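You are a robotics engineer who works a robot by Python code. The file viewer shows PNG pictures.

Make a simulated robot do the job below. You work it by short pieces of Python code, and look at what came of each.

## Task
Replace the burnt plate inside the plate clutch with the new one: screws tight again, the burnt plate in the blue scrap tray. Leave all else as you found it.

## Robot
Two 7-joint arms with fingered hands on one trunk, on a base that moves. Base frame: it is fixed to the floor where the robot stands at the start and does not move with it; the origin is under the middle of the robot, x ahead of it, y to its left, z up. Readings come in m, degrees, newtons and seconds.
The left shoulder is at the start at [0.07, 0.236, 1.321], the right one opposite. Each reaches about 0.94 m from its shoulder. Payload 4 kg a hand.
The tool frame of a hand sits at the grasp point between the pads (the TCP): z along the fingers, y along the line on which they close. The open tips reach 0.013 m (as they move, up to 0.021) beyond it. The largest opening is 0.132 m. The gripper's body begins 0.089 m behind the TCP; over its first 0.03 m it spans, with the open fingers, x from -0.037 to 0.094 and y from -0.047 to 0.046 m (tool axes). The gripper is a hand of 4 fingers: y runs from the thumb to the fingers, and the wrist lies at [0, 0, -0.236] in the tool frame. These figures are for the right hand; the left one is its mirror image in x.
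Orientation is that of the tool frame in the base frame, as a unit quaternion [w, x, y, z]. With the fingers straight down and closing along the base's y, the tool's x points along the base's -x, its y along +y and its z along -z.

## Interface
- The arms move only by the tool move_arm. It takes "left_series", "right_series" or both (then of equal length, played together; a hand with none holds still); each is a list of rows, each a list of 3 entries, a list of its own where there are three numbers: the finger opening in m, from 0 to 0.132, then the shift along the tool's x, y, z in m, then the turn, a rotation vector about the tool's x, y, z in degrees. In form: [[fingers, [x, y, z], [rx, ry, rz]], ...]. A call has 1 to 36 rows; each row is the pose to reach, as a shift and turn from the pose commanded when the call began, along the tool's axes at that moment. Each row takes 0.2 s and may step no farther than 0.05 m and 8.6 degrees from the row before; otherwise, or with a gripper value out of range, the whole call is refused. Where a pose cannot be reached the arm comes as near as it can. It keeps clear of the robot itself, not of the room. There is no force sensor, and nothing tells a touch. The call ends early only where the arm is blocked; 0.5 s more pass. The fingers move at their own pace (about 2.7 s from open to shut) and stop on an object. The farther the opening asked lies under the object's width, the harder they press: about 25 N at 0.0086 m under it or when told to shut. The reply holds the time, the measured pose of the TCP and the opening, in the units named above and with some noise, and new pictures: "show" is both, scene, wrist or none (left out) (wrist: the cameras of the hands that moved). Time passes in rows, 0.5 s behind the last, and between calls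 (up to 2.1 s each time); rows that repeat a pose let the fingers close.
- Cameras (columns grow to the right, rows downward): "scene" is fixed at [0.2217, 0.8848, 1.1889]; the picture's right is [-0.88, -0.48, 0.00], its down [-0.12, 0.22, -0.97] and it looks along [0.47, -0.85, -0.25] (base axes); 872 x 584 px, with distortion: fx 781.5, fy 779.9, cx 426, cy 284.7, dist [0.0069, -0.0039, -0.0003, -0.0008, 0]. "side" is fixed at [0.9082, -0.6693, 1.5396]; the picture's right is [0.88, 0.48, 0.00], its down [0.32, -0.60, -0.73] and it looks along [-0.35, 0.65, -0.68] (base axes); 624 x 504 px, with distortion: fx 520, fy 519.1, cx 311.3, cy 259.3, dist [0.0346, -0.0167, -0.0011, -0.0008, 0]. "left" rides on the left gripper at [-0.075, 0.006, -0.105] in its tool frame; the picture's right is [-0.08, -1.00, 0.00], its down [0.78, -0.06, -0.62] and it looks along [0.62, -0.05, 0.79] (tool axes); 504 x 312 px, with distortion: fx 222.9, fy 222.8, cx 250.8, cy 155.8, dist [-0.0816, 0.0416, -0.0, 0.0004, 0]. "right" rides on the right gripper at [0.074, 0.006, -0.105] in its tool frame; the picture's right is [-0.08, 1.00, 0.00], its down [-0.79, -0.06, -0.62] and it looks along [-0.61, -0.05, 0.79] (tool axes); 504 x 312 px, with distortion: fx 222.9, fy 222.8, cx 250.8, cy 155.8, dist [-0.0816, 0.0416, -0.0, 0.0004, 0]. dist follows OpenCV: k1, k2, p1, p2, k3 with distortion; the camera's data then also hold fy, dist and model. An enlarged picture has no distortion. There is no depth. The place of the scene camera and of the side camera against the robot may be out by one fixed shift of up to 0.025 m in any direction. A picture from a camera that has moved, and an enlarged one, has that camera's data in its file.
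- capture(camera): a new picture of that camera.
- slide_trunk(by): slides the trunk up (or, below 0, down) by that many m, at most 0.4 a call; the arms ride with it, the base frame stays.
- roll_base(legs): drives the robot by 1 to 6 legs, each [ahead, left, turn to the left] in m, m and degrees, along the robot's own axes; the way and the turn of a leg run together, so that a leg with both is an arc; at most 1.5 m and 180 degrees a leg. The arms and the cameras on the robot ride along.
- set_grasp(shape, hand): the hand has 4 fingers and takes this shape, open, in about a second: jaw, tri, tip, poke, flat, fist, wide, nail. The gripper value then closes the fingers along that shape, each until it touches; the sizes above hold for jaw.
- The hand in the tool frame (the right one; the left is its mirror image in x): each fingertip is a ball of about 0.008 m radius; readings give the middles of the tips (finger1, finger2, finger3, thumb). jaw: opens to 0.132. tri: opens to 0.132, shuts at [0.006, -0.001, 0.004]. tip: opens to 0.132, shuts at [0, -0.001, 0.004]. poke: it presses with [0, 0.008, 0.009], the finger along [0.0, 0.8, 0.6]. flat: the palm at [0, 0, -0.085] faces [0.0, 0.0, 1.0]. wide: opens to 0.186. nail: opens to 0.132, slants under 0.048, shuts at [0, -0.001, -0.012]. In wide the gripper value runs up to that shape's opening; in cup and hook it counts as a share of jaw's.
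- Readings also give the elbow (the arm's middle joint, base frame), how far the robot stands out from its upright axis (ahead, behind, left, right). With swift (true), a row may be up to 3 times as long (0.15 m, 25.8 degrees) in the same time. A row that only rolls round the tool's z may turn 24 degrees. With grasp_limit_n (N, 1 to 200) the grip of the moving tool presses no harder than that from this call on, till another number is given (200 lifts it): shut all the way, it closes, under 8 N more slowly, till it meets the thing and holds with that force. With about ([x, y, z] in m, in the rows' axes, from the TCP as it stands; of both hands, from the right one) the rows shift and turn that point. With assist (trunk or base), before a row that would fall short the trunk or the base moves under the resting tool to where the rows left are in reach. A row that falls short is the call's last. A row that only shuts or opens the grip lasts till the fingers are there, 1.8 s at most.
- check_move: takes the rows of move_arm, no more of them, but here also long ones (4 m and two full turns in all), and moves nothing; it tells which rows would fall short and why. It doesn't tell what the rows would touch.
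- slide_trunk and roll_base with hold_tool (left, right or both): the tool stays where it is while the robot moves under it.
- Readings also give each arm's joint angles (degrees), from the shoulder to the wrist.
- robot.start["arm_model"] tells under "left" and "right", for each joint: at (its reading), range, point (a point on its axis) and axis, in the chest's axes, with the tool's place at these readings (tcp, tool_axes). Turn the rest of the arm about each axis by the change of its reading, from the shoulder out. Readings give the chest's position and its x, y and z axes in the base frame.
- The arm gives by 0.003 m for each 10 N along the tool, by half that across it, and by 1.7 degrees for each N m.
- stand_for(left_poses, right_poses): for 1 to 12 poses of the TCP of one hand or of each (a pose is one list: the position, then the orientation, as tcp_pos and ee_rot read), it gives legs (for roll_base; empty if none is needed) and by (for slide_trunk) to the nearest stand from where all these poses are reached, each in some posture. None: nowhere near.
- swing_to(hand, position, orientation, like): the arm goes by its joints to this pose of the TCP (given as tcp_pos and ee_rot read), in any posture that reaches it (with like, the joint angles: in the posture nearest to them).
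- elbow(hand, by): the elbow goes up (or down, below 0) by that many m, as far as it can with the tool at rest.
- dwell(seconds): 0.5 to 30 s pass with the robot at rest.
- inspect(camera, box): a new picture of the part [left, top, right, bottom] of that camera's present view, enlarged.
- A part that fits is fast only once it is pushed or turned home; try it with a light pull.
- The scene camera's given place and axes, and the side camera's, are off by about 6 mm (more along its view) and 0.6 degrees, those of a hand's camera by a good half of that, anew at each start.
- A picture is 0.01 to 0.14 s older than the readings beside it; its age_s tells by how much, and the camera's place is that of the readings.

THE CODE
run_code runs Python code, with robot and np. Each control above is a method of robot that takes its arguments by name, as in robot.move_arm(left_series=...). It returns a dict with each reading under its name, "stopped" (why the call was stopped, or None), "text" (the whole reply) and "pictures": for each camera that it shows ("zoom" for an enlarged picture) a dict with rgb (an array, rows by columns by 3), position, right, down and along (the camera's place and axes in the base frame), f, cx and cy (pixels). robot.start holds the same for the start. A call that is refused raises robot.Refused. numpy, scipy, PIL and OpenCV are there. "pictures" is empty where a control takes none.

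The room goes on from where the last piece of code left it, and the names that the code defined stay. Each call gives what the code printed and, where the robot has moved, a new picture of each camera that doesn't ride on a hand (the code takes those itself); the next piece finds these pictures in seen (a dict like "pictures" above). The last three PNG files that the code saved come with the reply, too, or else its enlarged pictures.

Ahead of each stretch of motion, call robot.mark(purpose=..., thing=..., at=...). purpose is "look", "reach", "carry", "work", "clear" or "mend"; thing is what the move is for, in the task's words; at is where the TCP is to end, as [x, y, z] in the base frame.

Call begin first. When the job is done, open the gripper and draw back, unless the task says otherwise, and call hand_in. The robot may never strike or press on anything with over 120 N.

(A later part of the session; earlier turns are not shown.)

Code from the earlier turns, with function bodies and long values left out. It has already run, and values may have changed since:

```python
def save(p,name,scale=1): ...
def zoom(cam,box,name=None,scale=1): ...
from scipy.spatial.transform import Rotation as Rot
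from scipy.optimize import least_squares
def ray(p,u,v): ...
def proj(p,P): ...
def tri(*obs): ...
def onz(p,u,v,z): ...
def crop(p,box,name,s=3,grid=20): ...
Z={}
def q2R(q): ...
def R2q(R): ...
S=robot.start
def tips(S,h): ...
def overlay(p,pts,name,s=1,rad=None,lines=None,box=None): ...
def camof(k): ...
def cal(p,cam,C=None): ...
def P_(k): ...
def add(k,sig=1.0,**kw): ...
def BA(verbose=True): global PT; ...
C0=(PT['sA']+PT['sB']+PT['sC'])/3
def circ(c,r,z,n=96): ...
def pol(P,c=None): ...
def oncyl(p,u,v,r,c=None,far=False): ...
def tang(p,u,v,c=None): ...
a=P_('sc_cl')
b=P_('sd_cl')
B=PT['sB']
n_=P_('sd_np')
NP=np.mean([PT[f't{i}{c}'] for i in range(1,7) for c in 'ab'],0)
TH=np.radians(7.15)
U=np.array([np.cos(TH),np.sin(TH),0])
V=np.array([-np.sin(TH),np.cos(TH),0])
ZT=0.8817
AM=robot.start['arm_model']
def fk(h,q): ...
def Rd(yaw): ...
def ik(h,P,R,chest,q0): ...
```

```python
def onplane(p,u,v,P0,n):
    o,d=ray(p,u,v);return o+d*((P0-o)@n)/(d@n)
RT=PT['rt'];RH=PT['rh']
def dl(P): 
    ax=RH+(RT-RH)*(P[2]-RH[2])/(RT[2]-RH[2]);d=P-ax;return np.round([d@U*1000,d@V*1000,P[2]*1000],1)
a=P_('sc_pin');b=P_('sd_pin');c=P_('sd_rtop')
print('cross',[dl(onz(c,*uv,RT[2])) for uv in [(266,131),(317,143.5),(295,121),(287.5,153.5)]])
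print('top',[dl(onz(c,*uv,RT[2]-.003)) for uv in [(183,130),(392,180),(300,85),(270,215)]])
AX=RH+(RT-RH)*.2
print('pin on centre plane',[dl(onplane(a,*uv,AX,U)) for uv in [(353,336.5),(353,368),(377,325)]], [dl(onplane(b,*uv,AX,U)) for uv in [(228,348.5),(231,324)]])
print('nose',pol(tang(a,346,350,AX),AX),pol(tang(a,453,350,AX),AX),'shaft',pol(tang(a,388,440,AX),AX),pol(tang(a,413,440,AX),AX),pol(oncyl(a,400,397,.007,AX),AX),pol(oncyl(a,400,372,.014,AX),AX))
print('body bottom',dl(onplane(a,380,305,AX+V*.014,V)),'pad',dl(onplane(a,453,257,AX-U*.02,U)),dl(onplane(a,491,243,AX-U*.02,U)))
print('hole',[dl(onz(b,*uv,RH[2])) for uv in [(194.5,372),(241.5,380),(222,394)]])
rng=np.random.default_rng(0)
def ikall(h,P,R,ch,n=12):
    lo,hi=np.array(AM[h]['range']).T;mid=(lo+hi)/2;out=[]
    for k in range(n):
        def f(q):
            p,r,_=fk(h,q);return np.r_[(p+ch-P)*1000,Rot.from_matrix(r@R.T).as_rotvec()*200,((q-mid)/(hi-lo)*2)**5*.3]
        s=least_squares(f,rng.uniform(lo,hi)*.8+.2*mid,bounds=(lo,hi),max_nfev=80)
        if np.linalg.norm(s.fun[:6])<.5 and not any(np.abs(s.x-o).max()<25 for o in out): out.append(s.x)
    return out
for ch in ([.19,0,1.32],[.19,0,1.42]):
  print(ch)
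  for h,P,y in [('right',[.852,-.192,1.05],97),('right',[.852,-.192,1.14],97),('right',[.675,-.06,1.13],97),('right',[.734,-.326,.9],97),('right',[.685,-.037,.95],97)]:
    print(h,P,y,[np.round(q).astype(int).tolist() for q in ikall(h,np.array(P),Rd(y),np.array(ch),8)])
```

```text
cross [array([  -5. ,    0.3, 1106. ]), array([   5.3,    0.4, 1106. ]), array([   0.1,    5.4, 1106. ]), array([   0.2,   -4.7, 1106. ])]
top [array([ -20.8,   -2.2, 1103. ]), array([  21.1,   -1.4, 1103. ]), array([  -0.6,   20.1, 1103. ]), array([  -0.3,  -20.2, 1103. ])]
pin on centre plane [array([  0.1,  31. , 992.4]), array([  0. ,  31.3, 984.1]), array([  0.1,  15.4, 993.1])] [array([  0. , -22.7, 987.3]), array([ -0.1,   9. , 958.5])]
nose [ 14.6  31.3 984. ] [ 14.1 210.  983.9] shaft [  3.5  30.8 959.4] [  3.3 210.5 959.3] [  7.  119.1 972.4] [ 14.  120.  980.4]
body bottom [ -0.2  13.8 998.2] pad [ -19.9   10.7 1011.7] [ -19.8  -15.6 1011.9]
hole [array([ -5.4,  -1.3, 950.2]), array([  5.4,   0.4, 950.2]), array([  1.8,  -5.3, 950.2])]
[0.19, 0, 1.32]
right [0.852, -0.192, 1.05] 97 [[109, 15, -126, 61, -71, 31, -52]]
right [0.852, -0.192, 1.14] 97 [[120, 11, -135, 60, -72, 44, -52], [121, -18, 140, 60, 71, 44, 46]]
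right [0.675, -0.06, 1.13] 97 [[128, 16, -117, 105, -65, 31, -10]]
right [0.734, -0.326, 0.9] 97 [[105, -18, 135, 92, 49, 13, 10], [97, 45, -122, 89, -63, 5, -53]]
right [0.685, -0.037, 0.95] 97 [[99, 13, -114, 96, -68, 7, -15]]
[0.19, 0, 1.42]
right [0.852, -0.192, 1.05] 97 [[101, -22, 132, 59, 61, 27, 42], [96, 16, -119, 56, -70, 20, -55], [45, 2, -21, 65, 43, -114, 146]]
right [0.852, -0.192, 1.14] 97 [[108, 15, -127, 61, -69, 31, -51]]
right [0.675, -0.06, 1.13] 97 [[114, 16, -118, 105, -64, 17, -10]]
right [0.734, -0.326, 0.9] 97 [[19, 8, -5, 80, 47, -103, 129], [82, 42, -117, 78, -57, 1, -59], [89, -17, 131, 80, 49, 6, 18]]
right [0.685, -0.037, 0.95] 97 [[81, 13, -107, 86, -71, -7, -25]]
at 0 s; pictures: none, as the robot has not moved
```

```python
s0=P_('sd0');c0=P_('sc0')
print('poster',onz(P_('sd_far'),528,473,PT['ptl'][2]),PT['ptl'],onz(c0,279,382,ZT+.003),onz(P_('sd_blk'),303,122,.9))
print('floor',[onz(s0,*uv,0) for uv in [(288,278),(305,285),(315,244),(285,238),(265,228),(195,258),(338,180)]])
print('base',[onz(s0,*uv,0.12) for uv in [(254,360),(240,300),(225,408),(145,435),(80,395)]])
print('tray',[onz(P_('sc_tray'),*uv,ZT+.024) for uv in [(35,292),(540,128),(822,243),(295,462)]],tri((P_('sc_tray'),295,462),(P_('sd_far'),222,136)))
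print('cabinet',tri((c0,607,207),(P_('r0'),103,144)))
zoom('side',[150,180,370,460],'a.png',1.5)
def rows_for(cur,poses,g):
    P0,R0=cur
    return [[float(gg),(R0.T@(P-P0)).tolist(),np.degrees(Rot.from_matrix(R0.T@R).as_rotvec()).tolist()] for (P,R),gg in zip(poses,g)]
cur=(np.array(S['right_tcp_pos']),q2R(S['right_ee_rot']))
print(robot.check_move(right_series=rows_for(cur,[(np.array([.63,-.195,1.17]),Rd(97))],[.08]))['text'])
q0=np.array(AM['right']['at']);q1,e=ik('right',np.array([.63,-.195,1.17]),Rd(97),np.array([.007,0,1.32]),np.array([120,11,-130,60,-72,44,-52.]));print(q1,e)
for t in np.linspace(0,1,9):
    p,r,el=fk('right',q0+(q1-q0)*t);print(p+[.007,0,1.32],r[:,2],el+[.007,0,1.32])
print(robot.stand_for(right_poses=[[.852,-.192,1.05]+R2q(Rd(97)),[.852,-.192,1.15]+R2q(Rd(97)),[.685,-.037,.95]+R2q(Rd(97))],left_poses=[[.685,-.037,.95]+R2q(Rd(37)),[.66,.42,.9]+R2q(Rd(37))])['text'])
```

```text
poster [ 0.9357 -0.1266  1.1446] [0.8823 0.2856 1.1446] [0.7322 0.2702 0.8847] [ 0.7838 -0.1226  0.9   ]
floor [array([0.0712, 0.6407, 0.    ]), array([0.1543, 0.6387, 0.    ]), array([0.0683, 0.8874, 0.    ]), array([-0.0724,  0.8589, -0.    ]), array([-0.1916,  0.8765,  0.    ]), array([-0.3504,  0.5544,  0.    ]), array([-0.0666,  1.3947,  0.    ])]
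base [array([0.2322, 0.149 , 0.12  ]), array([0.0371, 0.353 , 0.12  ]), array([ 0.2524, -0.0444,  0.12  ]), array([ 0.0973, -0.2287,  0.12  ]), array([-0.1741, -0.2205,  0.12  ])]
tray [array([0.808 , 0.5123, 0.9057]), array([0.7721, 0.3317, 0.9057]), array([0.6174, 0.3637, 0.9057]), array([0.6543, 0.5439, 0.9057])] (array([0.6551, 0.5414, 0.9033]), [0.0018642434740140067, 0.001864243474013711])
cabinet (array([ 0.6274, -0.5802,  0.967 ]), [0.00048027542986571096, 0.0004802754298656056])
right hand would fall short: row 1 (row 1: joint 2, 5 at its end (1 is at the shoulder); short by 0.077 m and 43.0 degrees; another posture of the arm reaches the last pose; with assist the robot looks for a place from which the rows are in reach)
right fingertips at the last pose, as now bent (base frame): [[0.559, -0.226, 1.166], [0.556, -0.203, 1.166], [0.553, -0.18, 1.166], [0.704, -0.185, 1.167]]
[ 125.1703   17.5008 -129.2333   72.1752  -75.3559   39.974   -48.9488] 0.00011520440088984716
[ 0.5028 -0.3079  1.1768] [ 0.0065 -0.0001 -1.    ] [ 0.2359 -0.429   1.5599]
[ 0.4861 -0.4446  1.2066] [ 0.155   0.1381 -0.9782] [ 0.1393 -0.5063  1.5295]
[ 0.4569 -0.5051  1.1659] [ 0.2578  0.3406 -0.9042] [ 0.0818 -0.5592  1.4494]
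[ 0.4621 -0.4773  1.0957] [ 0.2782  0.5622 -0.7788] [ 0.0852 -0.5822  1.3536]
[ 0.4971 -0.3827  1.0469] [ 0.1813  0.7336 -0.655 ] [ 0.146  -0.5739  1.2821]
[ 0.5314 -0.2676  1.0362] [-0.005   0.7845 -0.6201] [ 0.2377 -0.5369  1.2641]
[ 0.5534 -0.1817  1.0498] [-0.1707  0.6703 -0.7222] [ 0.3233 -0.4768  1.307 ]
[ 0.5819 -0.1574  1.0838] [-0.1844  0.3917 -0.9015] [ 0.3697 -0.4009  1.3958]
[ 0.63  -0.195  1.17 ] [-0. -0. -1.] [ 0.3596 -0.3165  1.5006]
legs: [[0.225, 0.0, 0.0]]
by: 0.0
at 0 s; pictures: scene, side, a.png
```

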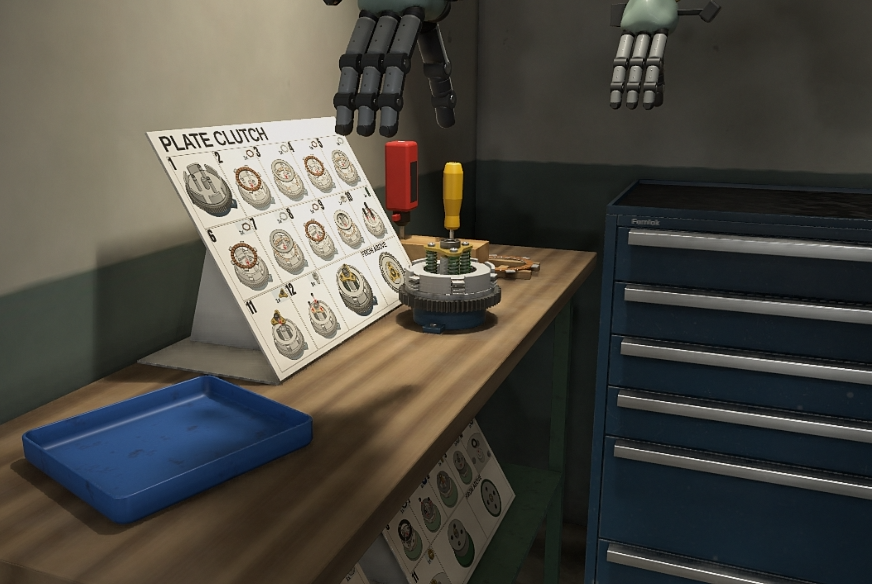

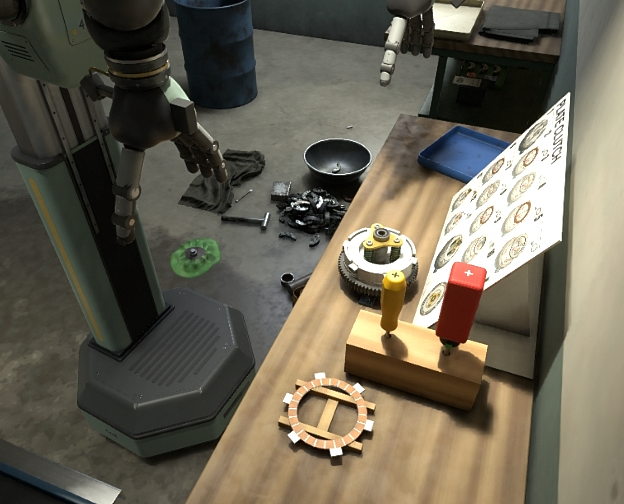

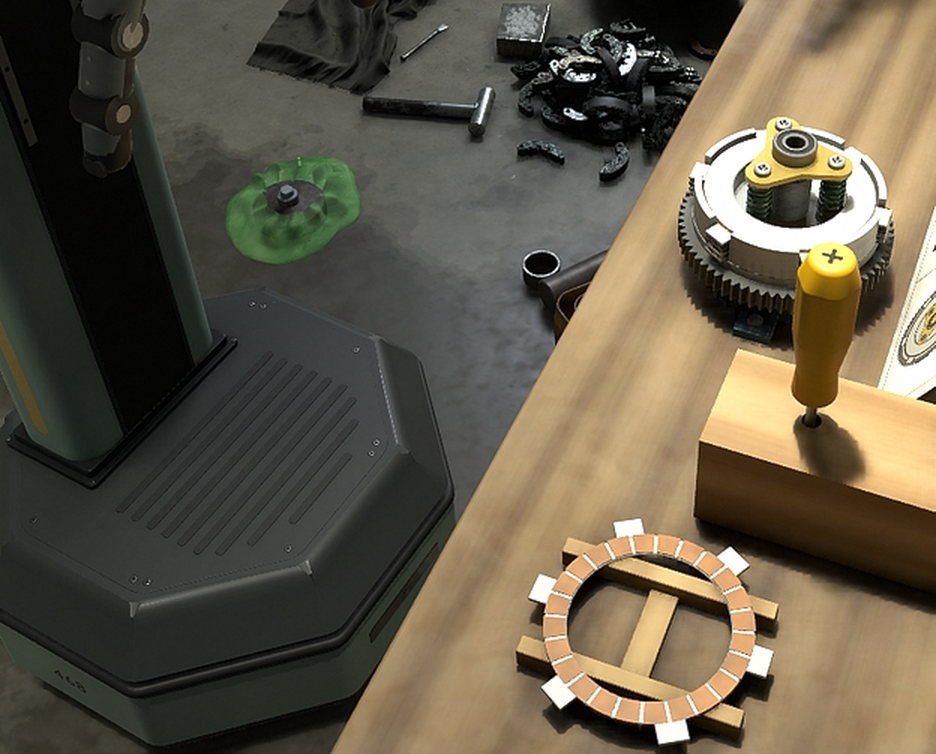

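```python
LOG=[]
def show(r,hs=('left','right')):
    global S
    S=r;LOG.append({k:v for k,v in r.items() if k!='pictures'})
    print('t',r.get('time_s'),'stopped',r['stopped'])
    for h in hs:
        R=q2R(r[h+'_ee_rot']);yaw=np.degrees(np.arctan2(-R[0,1],R[1,1]))
        print(h,np.array(r[h+'_tcp_pos']),'yaw %.1f'%yaw,'z',R[:,2],'gap',r[h+'_finger_gap'],np.round(r[h+'_joint angles']).astype(int).tolist())
robot.mark(purpose='reach',thing='red power screwdriver',at=[0.852,-0.191,1.06])
try:
    r=robot.swing_to(hand='right',position=[.625,-.195,1.17],orientation=R2q(Rd(97.15)),like=[125,17,-129,72,-75,40,-49]);show(r);print(r['text'])
    if r['stopped'] is None:
        r=robot.roll_base(legs=[[.21,0,0]]);show(r);print(r['text'])
except robot.Refused as e: print('refused',e)
```

```text
t 6.5 stopped None
left [0.5948 0.2293 1.1633] yaw -0.0 z [-0.002  0.    -1.   ] gap 0.1316 [123, 29, -118, 83, -84, 29, -132]
right [ 0.6275 -0.1951  1.1689] yaw 97.2 z [-0.0028 -0.0002 -1.    ] gap 0.1318 [126, 19, -128, 74, -76, 39, -48]
time_s: 6.5
left_tcp_pos: [0.5948, 0.2293, 1.1633]
left_ee_rot: [-0.001, 0.0, 1.0, 0.0]
left_finger_gap: 0.1316
left_shape: jaw
left_fingertips: [[-0.0227, 0.0737, 0.0047], [-0.0002, 0.074, 0.0048], [0.0229, 0.0743, 0.005], [0.0, -0.0759, 0.004]]
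left_joint angles: [123.2, 29.4, -117.9, 82.9, -83.8, 29.4, -132.0]
left_elbow: [0.3426, 0.3812, 1.4833]
right_tcp_pos: [0.6275, -0.1951, 1.1689]
right_ee_rot: [0.001, 0.75, -0.661, -0.001]
right_finger_gap: 0.1318
right_shape: jaw
right_fingertips: [[0.0227, 0.0736, 0.0053], [0.0002, 0.0749, 0.0053], [-0.0232, 0.0731, 0.0047], [0.0002, -0.0753, 0.0038]]
right_joint angles: [125.9, 18.7, -128.2, 74.3, -75.8, 39.0, -48.2]
right_elbow: [0.3536, -0.3201, 1.5019]
trunk travel left (down, up): [-0.8, 0.14]
robot x, y, heading: [-0.0011, -0.0012, 0.1]
stands out: [0.714, 0.288, 0.466, 0.408]
chest position: [0.0053, 0.0014, 1.3202]
chest axes: [[1.0, 0.0, -0.0043], [0.0, 1.0, -0.0001], [0.0043, 0.0001, 1.0]]
t 9.1 stopped None
left [0.8028 0.23   1.1643] yaw -0.0 z [-0.002  0.    -1.   ] gap 0.1316 [123, 30, -118, 83, -84, 29, -132]
right [ 0.8346 -0.196   1.1689] yaw 97.2 z [-0.0028 -0.0002 -1.    ] gap 0.1318 [126, 19, -128, 74, -76, 39, -48]
time_s: 9.1
left_tcp_pos: [0.8028, 0.23, 1.1643]
left_ee_rot: [-0.001, 0.0, 1.0, 0.0]
left_finger_gap: 0.1316
left_shape: jaw
left_fingertips: [[-0.0227, 0.0737, 0.0047], [-0.0002, 0.074, 0.0048], [0.0229, 0.0743, 0.005], [0.0, -0.0759, 0.004]]
left_joint angles: [123.3, 29.5, -117.9, 82.9, -83.8, 29.4, -132.0]
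left_elbow: [0.5495, 0.3836, 1.4811]
right_tcp_pos: [0.8346, -0.196, 1.1689]
right_ee_rot: [0.001, 0.75, -0.661, -0.001]
right_finger_gap: 0.1318
right_shape: jaw
right_fingertips: [[0.0227, 0.0736, 0.0053], [0.0002, 0.0749, 0.0053], [-0.0232, 0.0731, 0.0047], [0.0002, -0.0753, 0.0038]]
right_joint angles: [125.9, 18.7, -128.1, 74.3, -75.8, 39.0, -48.2]
right_elbow: [0.5602, -0.3251, 1.5038]
trunk travel left (down, up): [-0.8, 0.14]
robot x, y, heading: [0.2101, 0.0025, 0.1]
stands out: [0.714, 0.288, 0.466, 0.408]
chest position: [0.2135, 0.0002, 1.3208]
chest axes: [[1.0, 0.0, -0.0047], [0.0, 1.0, -0.0002], [0.0047, 0.0002, 1.0]]
at 9 s; pictures: scene, side
```

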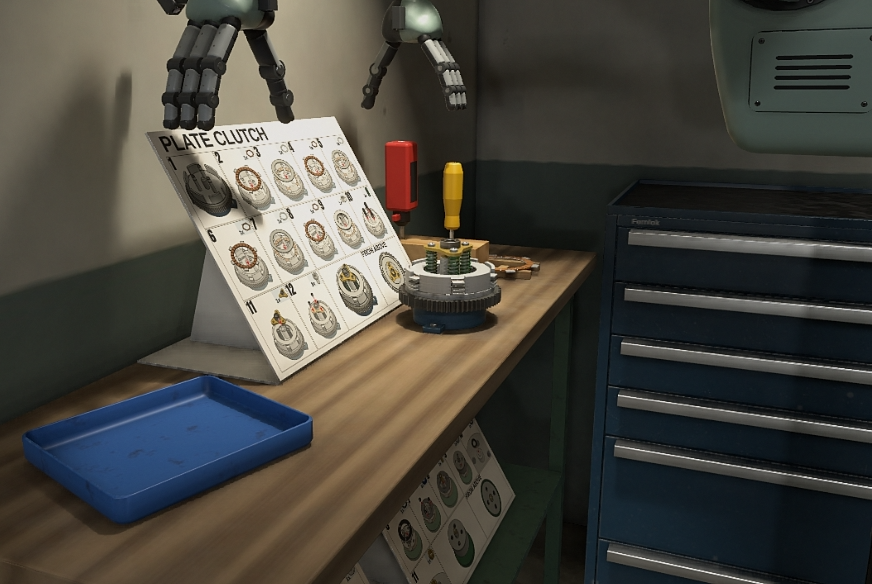

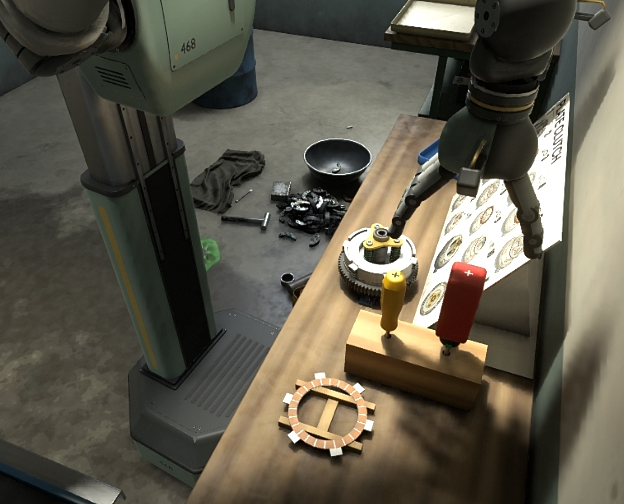

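```python
def cap(cam): return robot.capture(camera=cam)['pictures'][cam]
Z['r1']=cap('right');Z['l1']=cap('left');save(Z['r1'],'a.png',2)
CAMOFF={'right':np.array([.074,.006,-.105]),'left':np.array([-.075,.006,-.105])}
for h,k in(('right','r1'),('left','l1')):
    p=Z[k];print(h,p['position'],p['along'],p['right'],'tcp from cam',p['position']-q2R(S[h+'_ee_rot'])@CAMOFF[h])
Z['sc_rh1']=zoom('scene',[340,30,485,127]);overlay(P_('sc_rh1'),tips(S,'right'),'b.png',rad=.008)
Z['sd_rh1']=zoom('side',[380,150,560,295]);overlay(P_('sd_rh1'),tips(S,'right'),'c.png',rad=.008,s=1.5)
```

```text
right [ 0.8401 -0.2704  1.2736] [-0.0307  0.6166 -0.7866] [-0.9989 -0.0471  0.0021] tcp from cam [ 0.8365 -0.1963  1.1686]
left [0.8781 0.2361 1.2673] [-0.6176 -0.0482 -0.785 ] [ 0.0778 -0.997  -0.0001] tcp from cam [0.8029 0.2301 1.1625]
at 9 s; pictures: a.png, b.png, c.png
```

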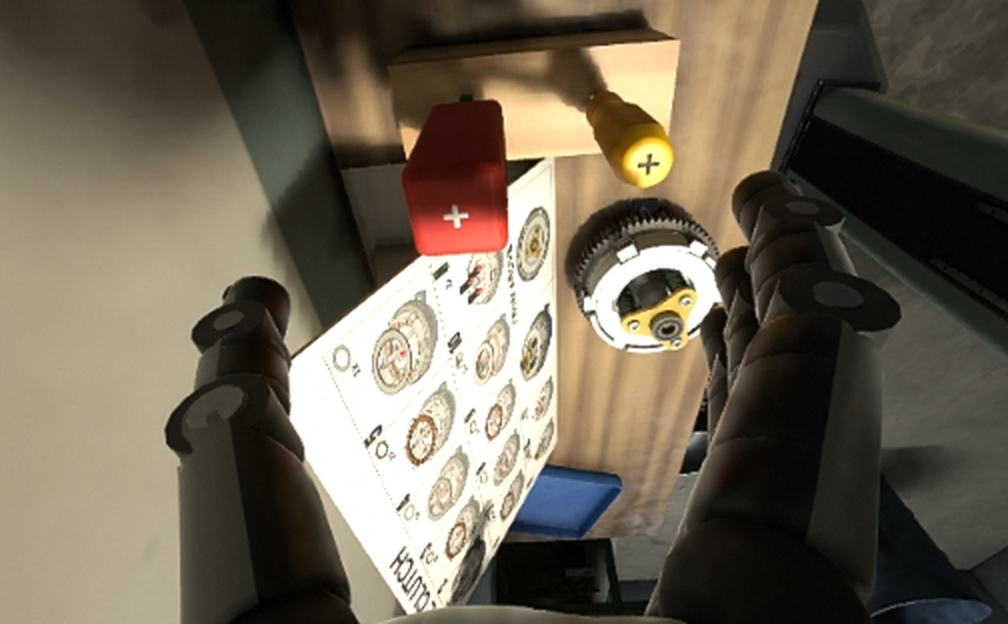

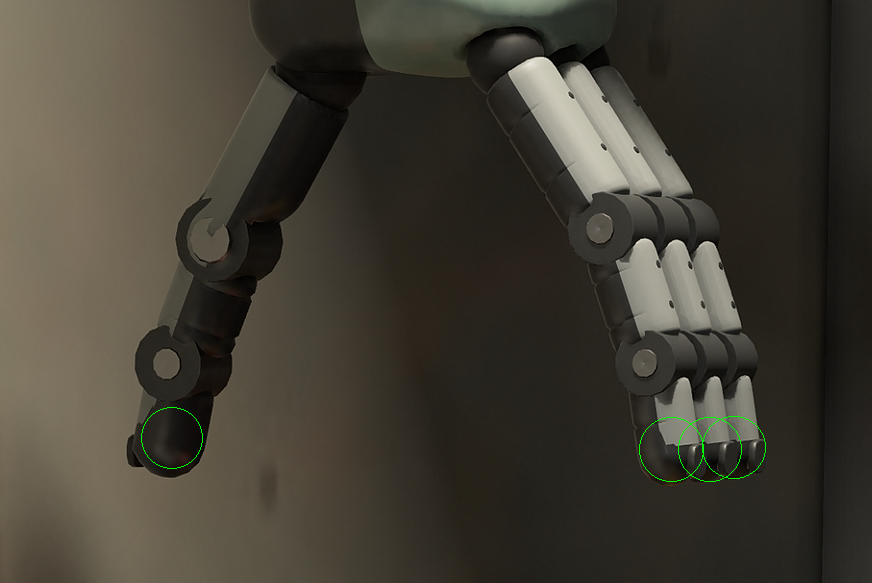

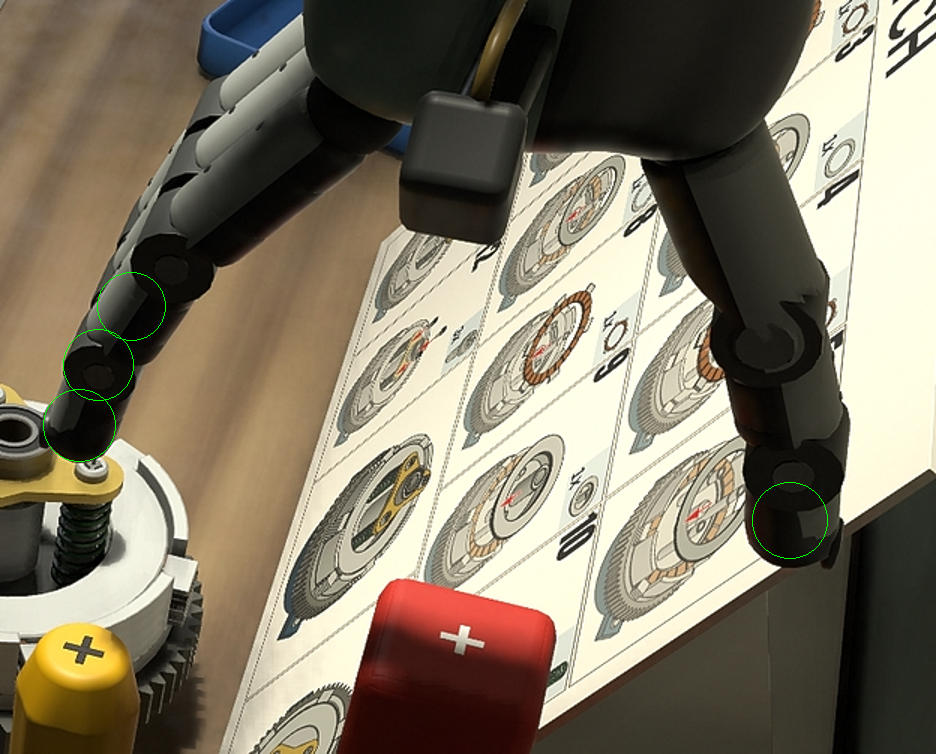

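```python
Z['r_1a']=zoom('right',[195,40,345,135],'a.png',2);Z['r_1b']=zoom('right',[275,110,375,180],'b.png',2)
for k,ns in(('r_1a',['rt','yt','bt_mp','bt_mm']),('r_1b',['sA','sB','sC','brg'])):
    for n in ns: print(k,n,proj(P_(k),PT[n])[0]*2+.5)
```

```text
r_1a rt [261.1875 443.7195]
r_1a yt [877.3735 276.8086]
r_1a bt_mp [927.6272 228.0619]
r_1a bt_mm [ 982.3524 -133.9574]
r_1b sA [444.8289 480.0229]
r_1b sB [636.068  557.2142]
r_1b sC [678.6943 372.7226]
r_1b brg [595.5882 494.2911]
at 9 s; pictures: a.png, b.png
```

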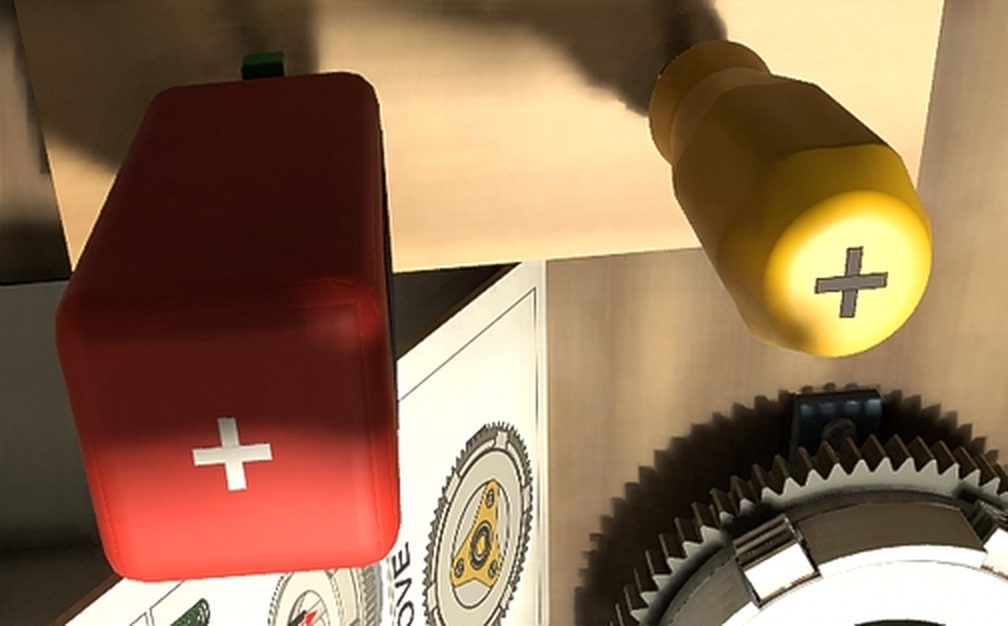

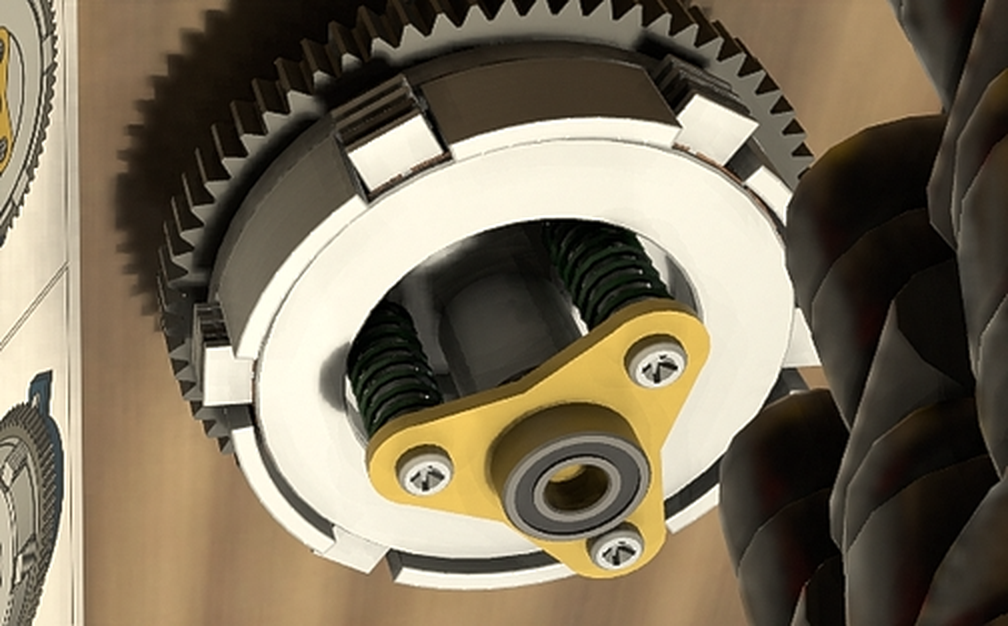

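```python
from scipy.spatial.transform import Slerp
CMD={'right':[np.array([.8352,-.1957,1.1683]),Rd(97.2),.132],'left':[np.array([.803,.230,1.1633]),Rd(0.05),.132]}
def asR(y): return Rd(y) if np.isscalar(y) else y
def seg(a,b,step=.03,n=None,ease=False):
    "poses (P,R,g) after a up to b"
    rv=Rot.from_matrix(a[1].T@b[1]).as_rotvec();ang=np.degrees(np.linalg.norm(rv))
    if n is None: n=int(max(1,np.ceil(np.linalg.norm(b[0]-a[0])/step-1e-6),np.ceil(ang/8.)))
    ts=np.arange(1,n+1)/n
    if ease: ts=ts*ts*(3-2*ts)
    return [[a[0]+(b[0]-a[0])*t,a[1]@Rot.from_rotvec(rv*t).as_matrix(),a[2]+(b[2]-a[2])*t] for t in ts]
class Path:
    def __init__(s,h): s.h=h;s.p=[];s.last=[CMD[h][0].copy(),CMD[h][1].copy(),CMD[h][2]]
    def _t(s,P,y,g): return [s.last[0] if P is None else np.array(P,float),s.last[1] if y is None else asR(y),s.last[2] if g is None else g]
    def to(s,P=None,y=None,g=None,step=.03,n=None,ease=False):
        b=s._t(P,y,g);s.p+=seg(s.last,b,step,n,ease);s.last=b;return s
    def by(s,d,**k): return s.to(s.last[0]+np.array(d,float),**k)
    def grip(s,g,n=1):
        s.last=[s.last[0],s.last[1],g];s.p+=[list(s.last) for i in range(n)];return s
    def wait(s,n): return s.grip(s.last[2],n)
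    def curve(s,ctrl,P,y=None,g=None,step=.035,n=None,rot=(0,1),v0=.4,v1=.4):
        "Bezier through control points, with gentle start and end"
        b=s._t(P,y,g);pts=np.array([s.last[0]]+[np.array(c,float) for c in ctrl]+[b[0]])
        from scipy.special import comb
        m=len(pts)-1;u=np.linspace(0,1,400);B=sum(np.outer(comb(m,i)*u**i*(1-u)**(m-i),pts[i]) for i in range(m+1))
        L=np.r_[0,np.cumsum(np.linalg.norm(np.diff(B,axis=0),axis=1))]
        rv=Rot.from_matrix(s.last[1].T@b[1]).as_rotvec();ang=np.degrees(np.linalg.norm(rv))
        k=n or 2
        while True:
            t=np.arange(0,k+1)/k;f=(t**3-2*t*t+t)*v0+(-2*t**3+3*t*t)+(t**3-t*t)*v1
            w=np.clip((t-rot[0])/(rot[1]-rot[0]),0,1)
            if (n or np.diff(f).max()*L[-1]<=step) and np.diff(w).max()*ang<=8.3: break
            k+=1
        for fi,wi in zip(f[1:],w[1:]):
            s.p.append([np.array([np.interp(fi*L[-1],L,B[:,j]) for j in range(3)]),s.last[1]@Rot.from_rotvec(rv*wi).as_matrix(),b[2]])
        s.last=b;return s
def mkrows(h,poses):
    P0,R0,_=CMD[h]
    return [[float(g),(R0.T@(P-P0)).tolist(),np.degrees(Rot.from_matrix(R0.T@R).as_rotvec()).tolist()] for P,R,g in poses]
def run(*paths,check=True,**kw):
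    N=max(len(p.p) for p in paths);L={p.h:p.p+[p.last]*(N-len(p.p)) for p in paths}
    nch=int(np.ceil(N/36));sz=int(np.ceil(N/nch))
    for i in range(0,N,sz):
        a={h+'_series':mkrows(h,L[h][i:i+sz]) for h in L}
        if check:
            t=robot.check_move(**a)['text']
            if 'short' in t: print(t);raise RuntimeError('check')
        r=robot.move_arm(**a,**kw)
        for h in L:
            e=L[h][min(i+sz,N)-1];CMD[h]=[e[0].copy(),e[1].copy(),e[2]]
        if r['stopped']: print(r['text']);break
    show(r,list(L))
    for h in L: print(' rows',N,'reading-cmd mm',np.round((np.array(r[h+'_tcp_pos'])-CMD[h][0])*1000,1))
    if r['stopped']: raise RuntimeError('stopped')
    return r
DRV=np.array([.8523,-.1915,1.04])
p=Path('right').curve([[DRV[0],DRV[1],1.165]],[DRV[0],DRV[1],1.12],g=.064,n=7,v1=1.2).to(DRV,step=.018).grip(.03,2)
print(robot.check_move(right_series=mkrows('right',p.p))['text'])
```

```text
every row is in reach
right fingertips at the last pose, as now bent (base frame): [[0.779, -0.223, 1.037], [0.776, -0.2, 1.037], [0.773, -0.177, 1.037], [0.924, -0.181, 1.038]]
at 9 s; pictures: scene, side
```

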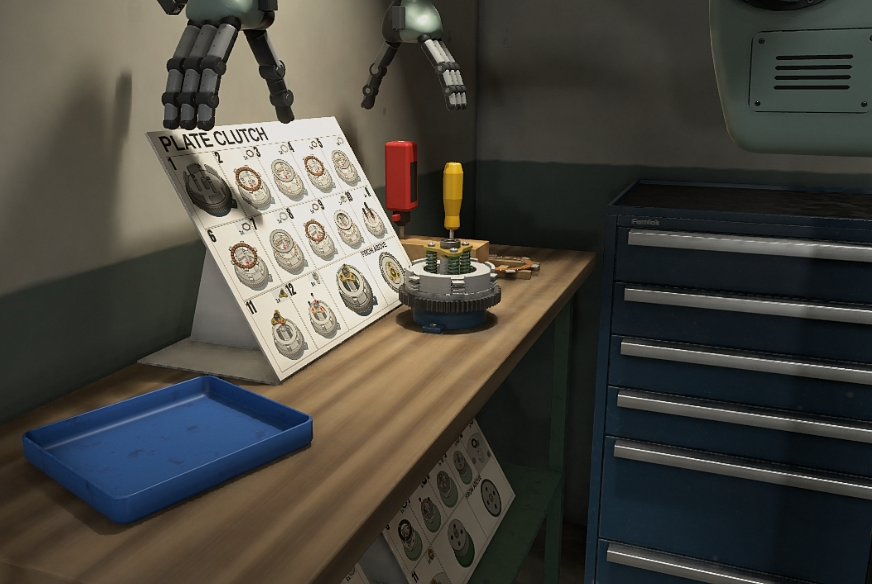

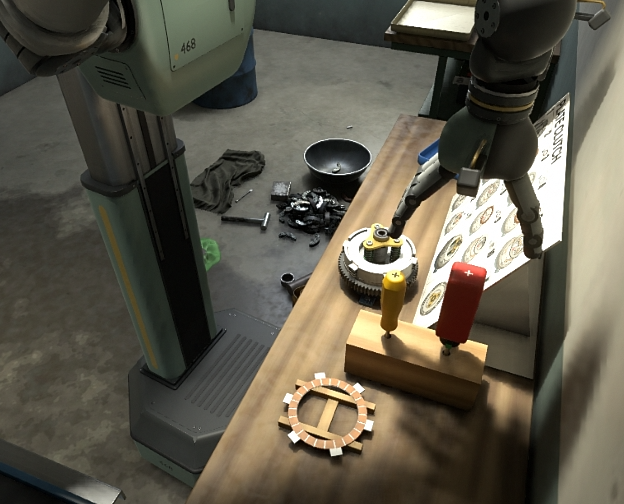

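```python
robot.mark(purpose='reach',thing='red power screwdriver',at=DRV.tolist())
p=Path('right').curve([[DRV[0],DRV[1],1.165]],[DRV[0],DRV[1],1.12],g=.064,n=7,v1=1.2).to(DRV,step=.018)
r=run(p,check=False);print(r['right_fingertips'])
def ctips(h): return CMD[h][0]+np.array(S[h+'_fingertips'])@CMD[h][1].T
def zat(cam,P,w=None):
    "6x zoom centred on a point"
    p0=cal(Z['sc0' if cam=='scene' else 'sd0'],cam) if cam in('scene','side') else cal(cap(cam),cam)
    H,W=p0['rgb'].shape[:2];u,v=proj(p0,np.array(P))[0];w=w or W/6;h=w*H/W
    u=np.clip(u,w/2,W-w/2);v=np.clip(v,h/2,H-h/2)
    return cal(zoom(cam,[round(u-w/2),round(v-h/2),round(u+w/2),round(v+h/2)]),cam)
a=zat('scene',DRV+[0,0,.01]);overlay(a,ctips('right'),'a.png',rad=.008)
b=zat('side',DRV+[0,0,.01],130);overlay(b,ctips('right'),'b.png',rad=.008,s=1.4)
c=cap('right');save(c,'c.png',1.6);print(c['position']-CMD['right'][1]@CAMOFF['right']-CMD['right'][0])
```

```text
t 12.1 stopped None
right [ 0.8508 -0.1893  1.0412] yaw 97.2 z [-0.0028 -0.0002 -1.    ] gap 0.063 [112, 19, -128, 73, -67, 29, -44]
 rows 12 reading-cmd mm [-1.5  2.2  1.2]
[[0.0241, 0.0387, 0.005], [0.0005, 0.0385, 0.0051], [-0.0232, 0.0391, 0.0056], [-0.0003, -0.0413, 0.0035]]
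[ 0.001   0.0013 -0.0002]
at 12 s; pictures: scene, side, a.png, b.png, c.png
```

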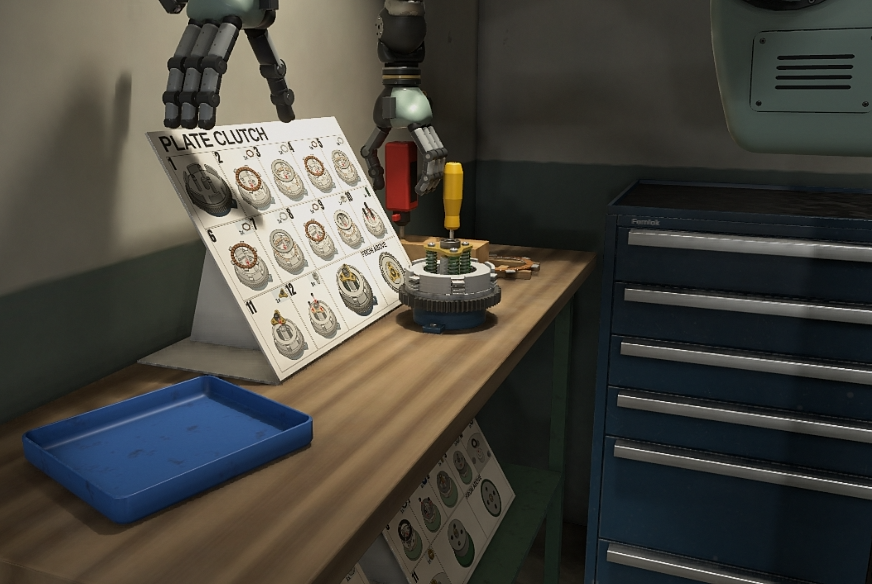

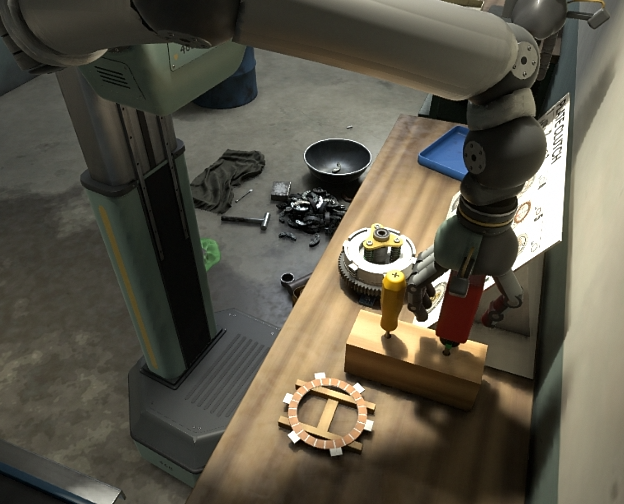

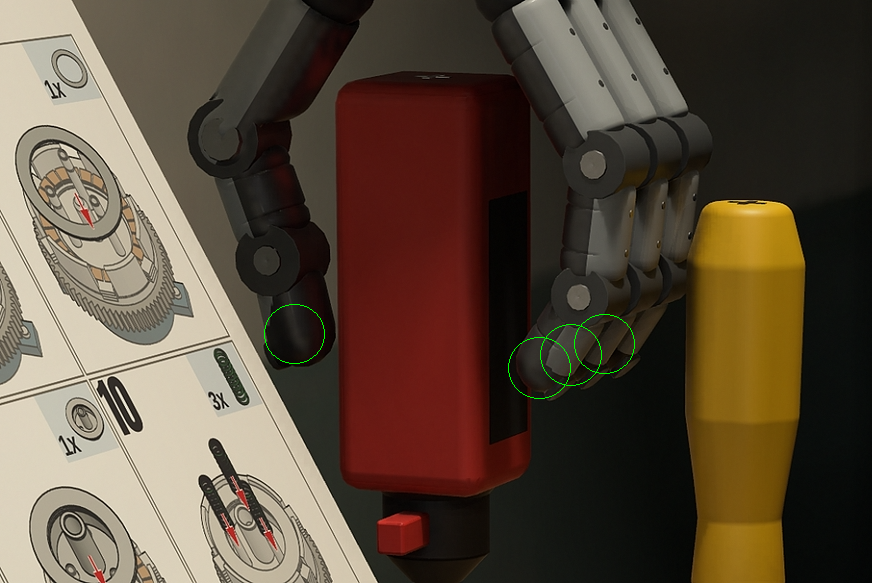

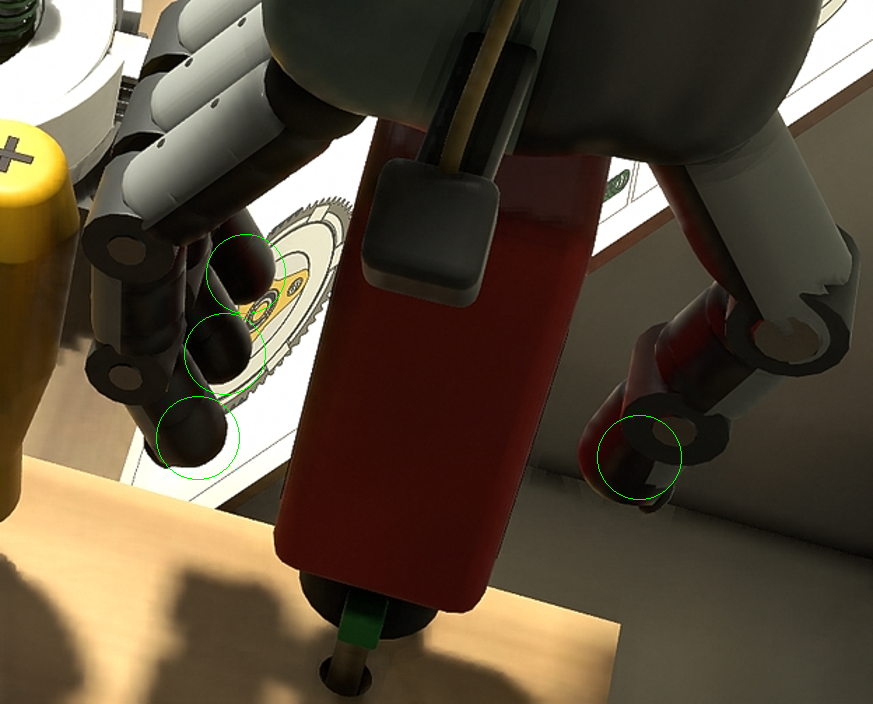

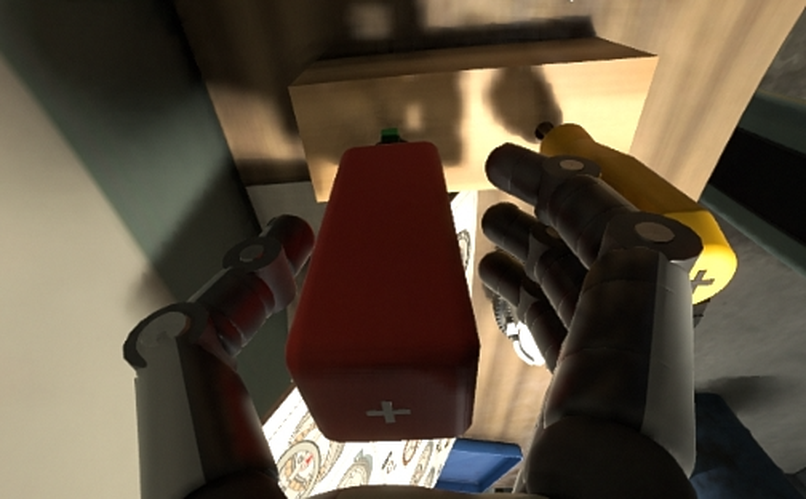

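```python
p=Path('right').by(U*.0012,g=.05).grip(.0,1)
r=run(p,check=False);print(r['right_fingertips'])
a=zat('scene',DRV+[0,0,-.02],170);overlay(a,ctips('right'),'a.png',rad=.008)
b=zat('side',DRV+[0,0,-.02],130);overlay(b,ctips('right'),'b.png',rad=.008,s=1.4)
c=cap('right');save(c,'c.png',1.6);print(c['position']-CMD['right'][1]@CAMOFF['right']-CMD['right'][0])
```

```text
t 14.5 stopped None
right [ 0.8528 -0.1906  1.0412] yaw 97.2 z [-0.0028 -0.0002 -1.    ] gap 0.0367 [112, 19, -128, 73, -67, 29, -44]
 rows 2 reading-cmd mm [-0.7  0.8  1.2]
[[0.023, 0.0234, 0.0047], [0.0, 0.0265, 0.0052], [-0.023, 0.0246, 0.0056], [0.0004, -0.0283, 0.0034]]
[-0.0007  0.0004  0.0013]
at 15 s; pictures: scene, side, a.png, b.png, c.png
```

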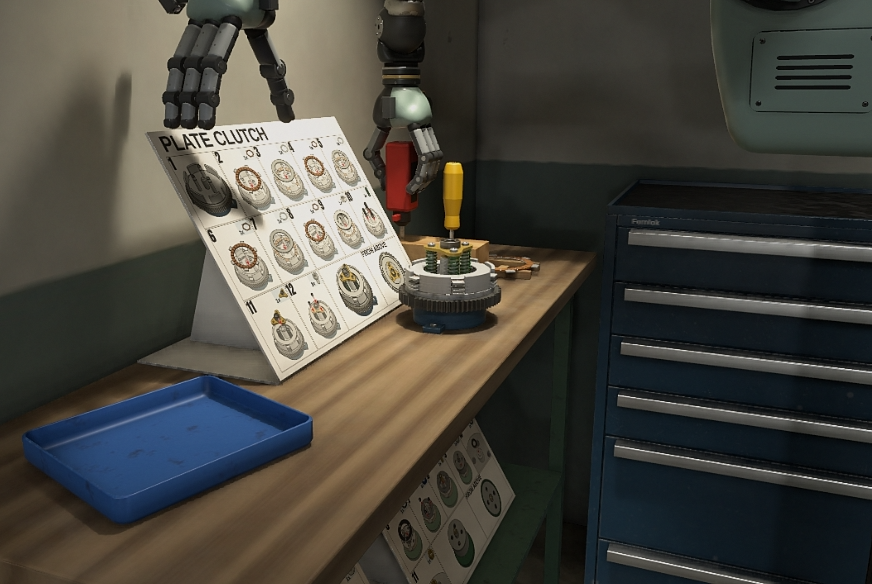

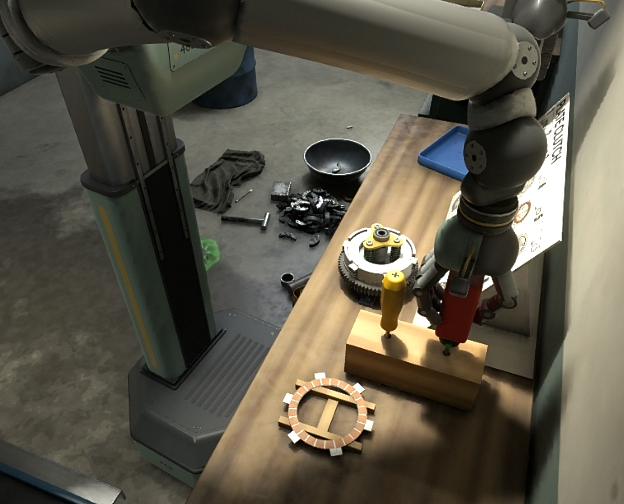

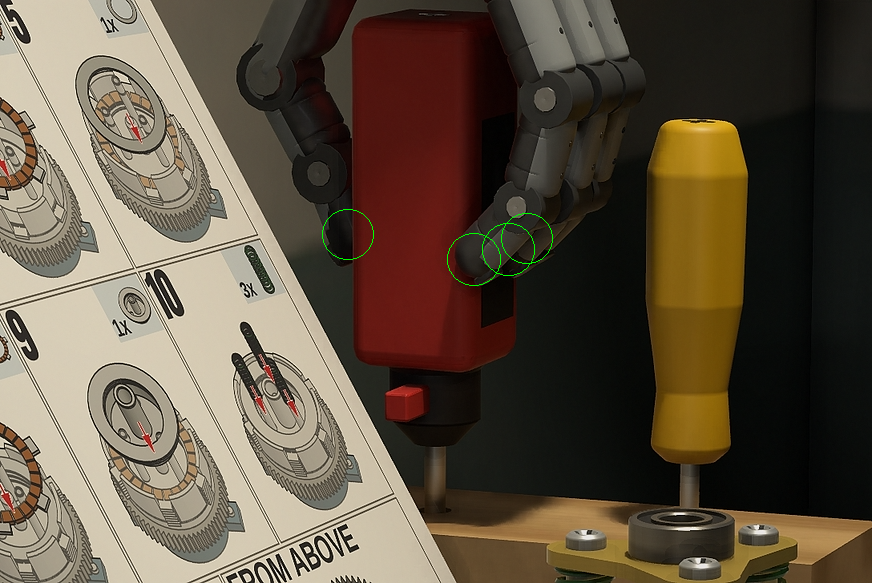

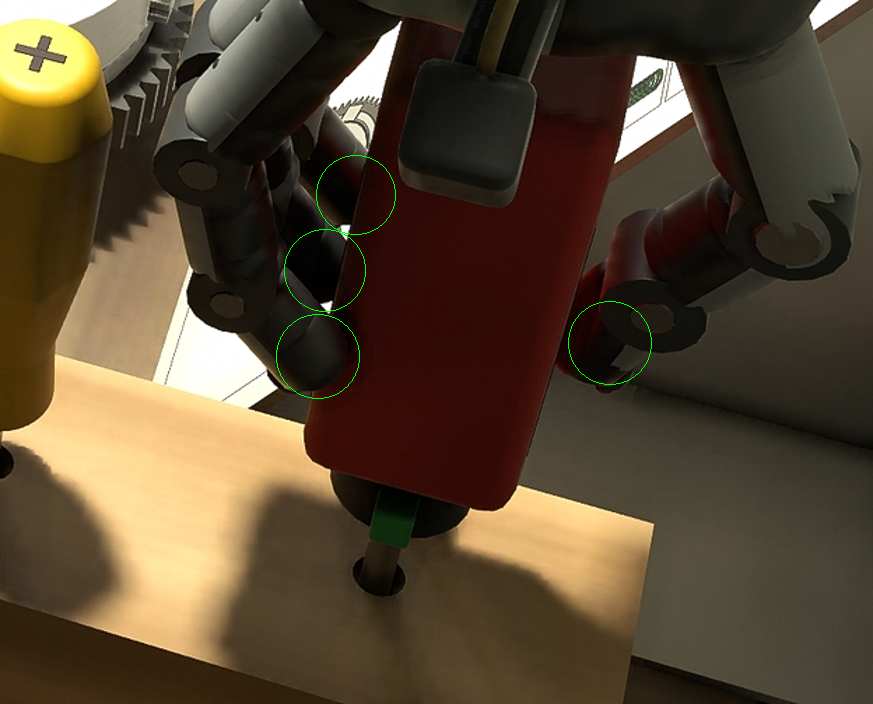

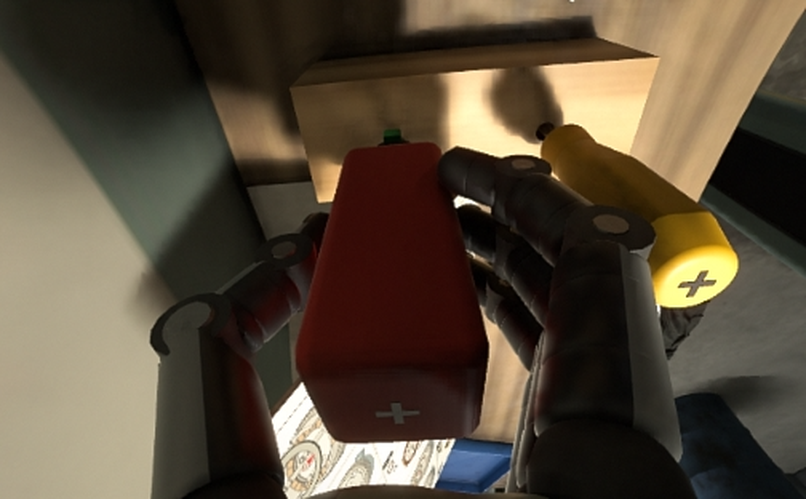

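```python
DRV_GRIP=CMD['right'][0].copy()
robot.mark(purpose='carry',thing='red power screwdriver',at=(DRV_GRIP+[0,0,.085]).tolist())
p=Path('right').by([0,0,.01],n=1).by([0,0,.075],step=.025)
r=run(p);print(r['right_fingertips'])
a=zat('scene',DRV+[0,0,-.02]);save(a,'a.png')
b=zat('side',DRV+[0,0,-.02]);save(b,'b.png',1.4)
c=zat('right',DRV+[0,0,-.03],100);save(c,'c.png',1.6)
```

```text
t 16.2 stopped None
right [ 0.8509 -0.1897  1.1266] yaw 97.2 z [-0.0028 -0.0002 -1.    ] gap 0.0353 [121, 17, -129, 71, -72, 37, -47]
 rows 4 reading-cmd mm [-2.6  1.7  1.6]
[[0.023, 0.0234, 0.0047], [0.0, 0.0265, 0.0052], [-0.023, 0.0246, 0.0056], [0.0004, -0.0283, 0.0034]]
at 16 s; pictures: scene, side, a.png, b.png, c.png
```

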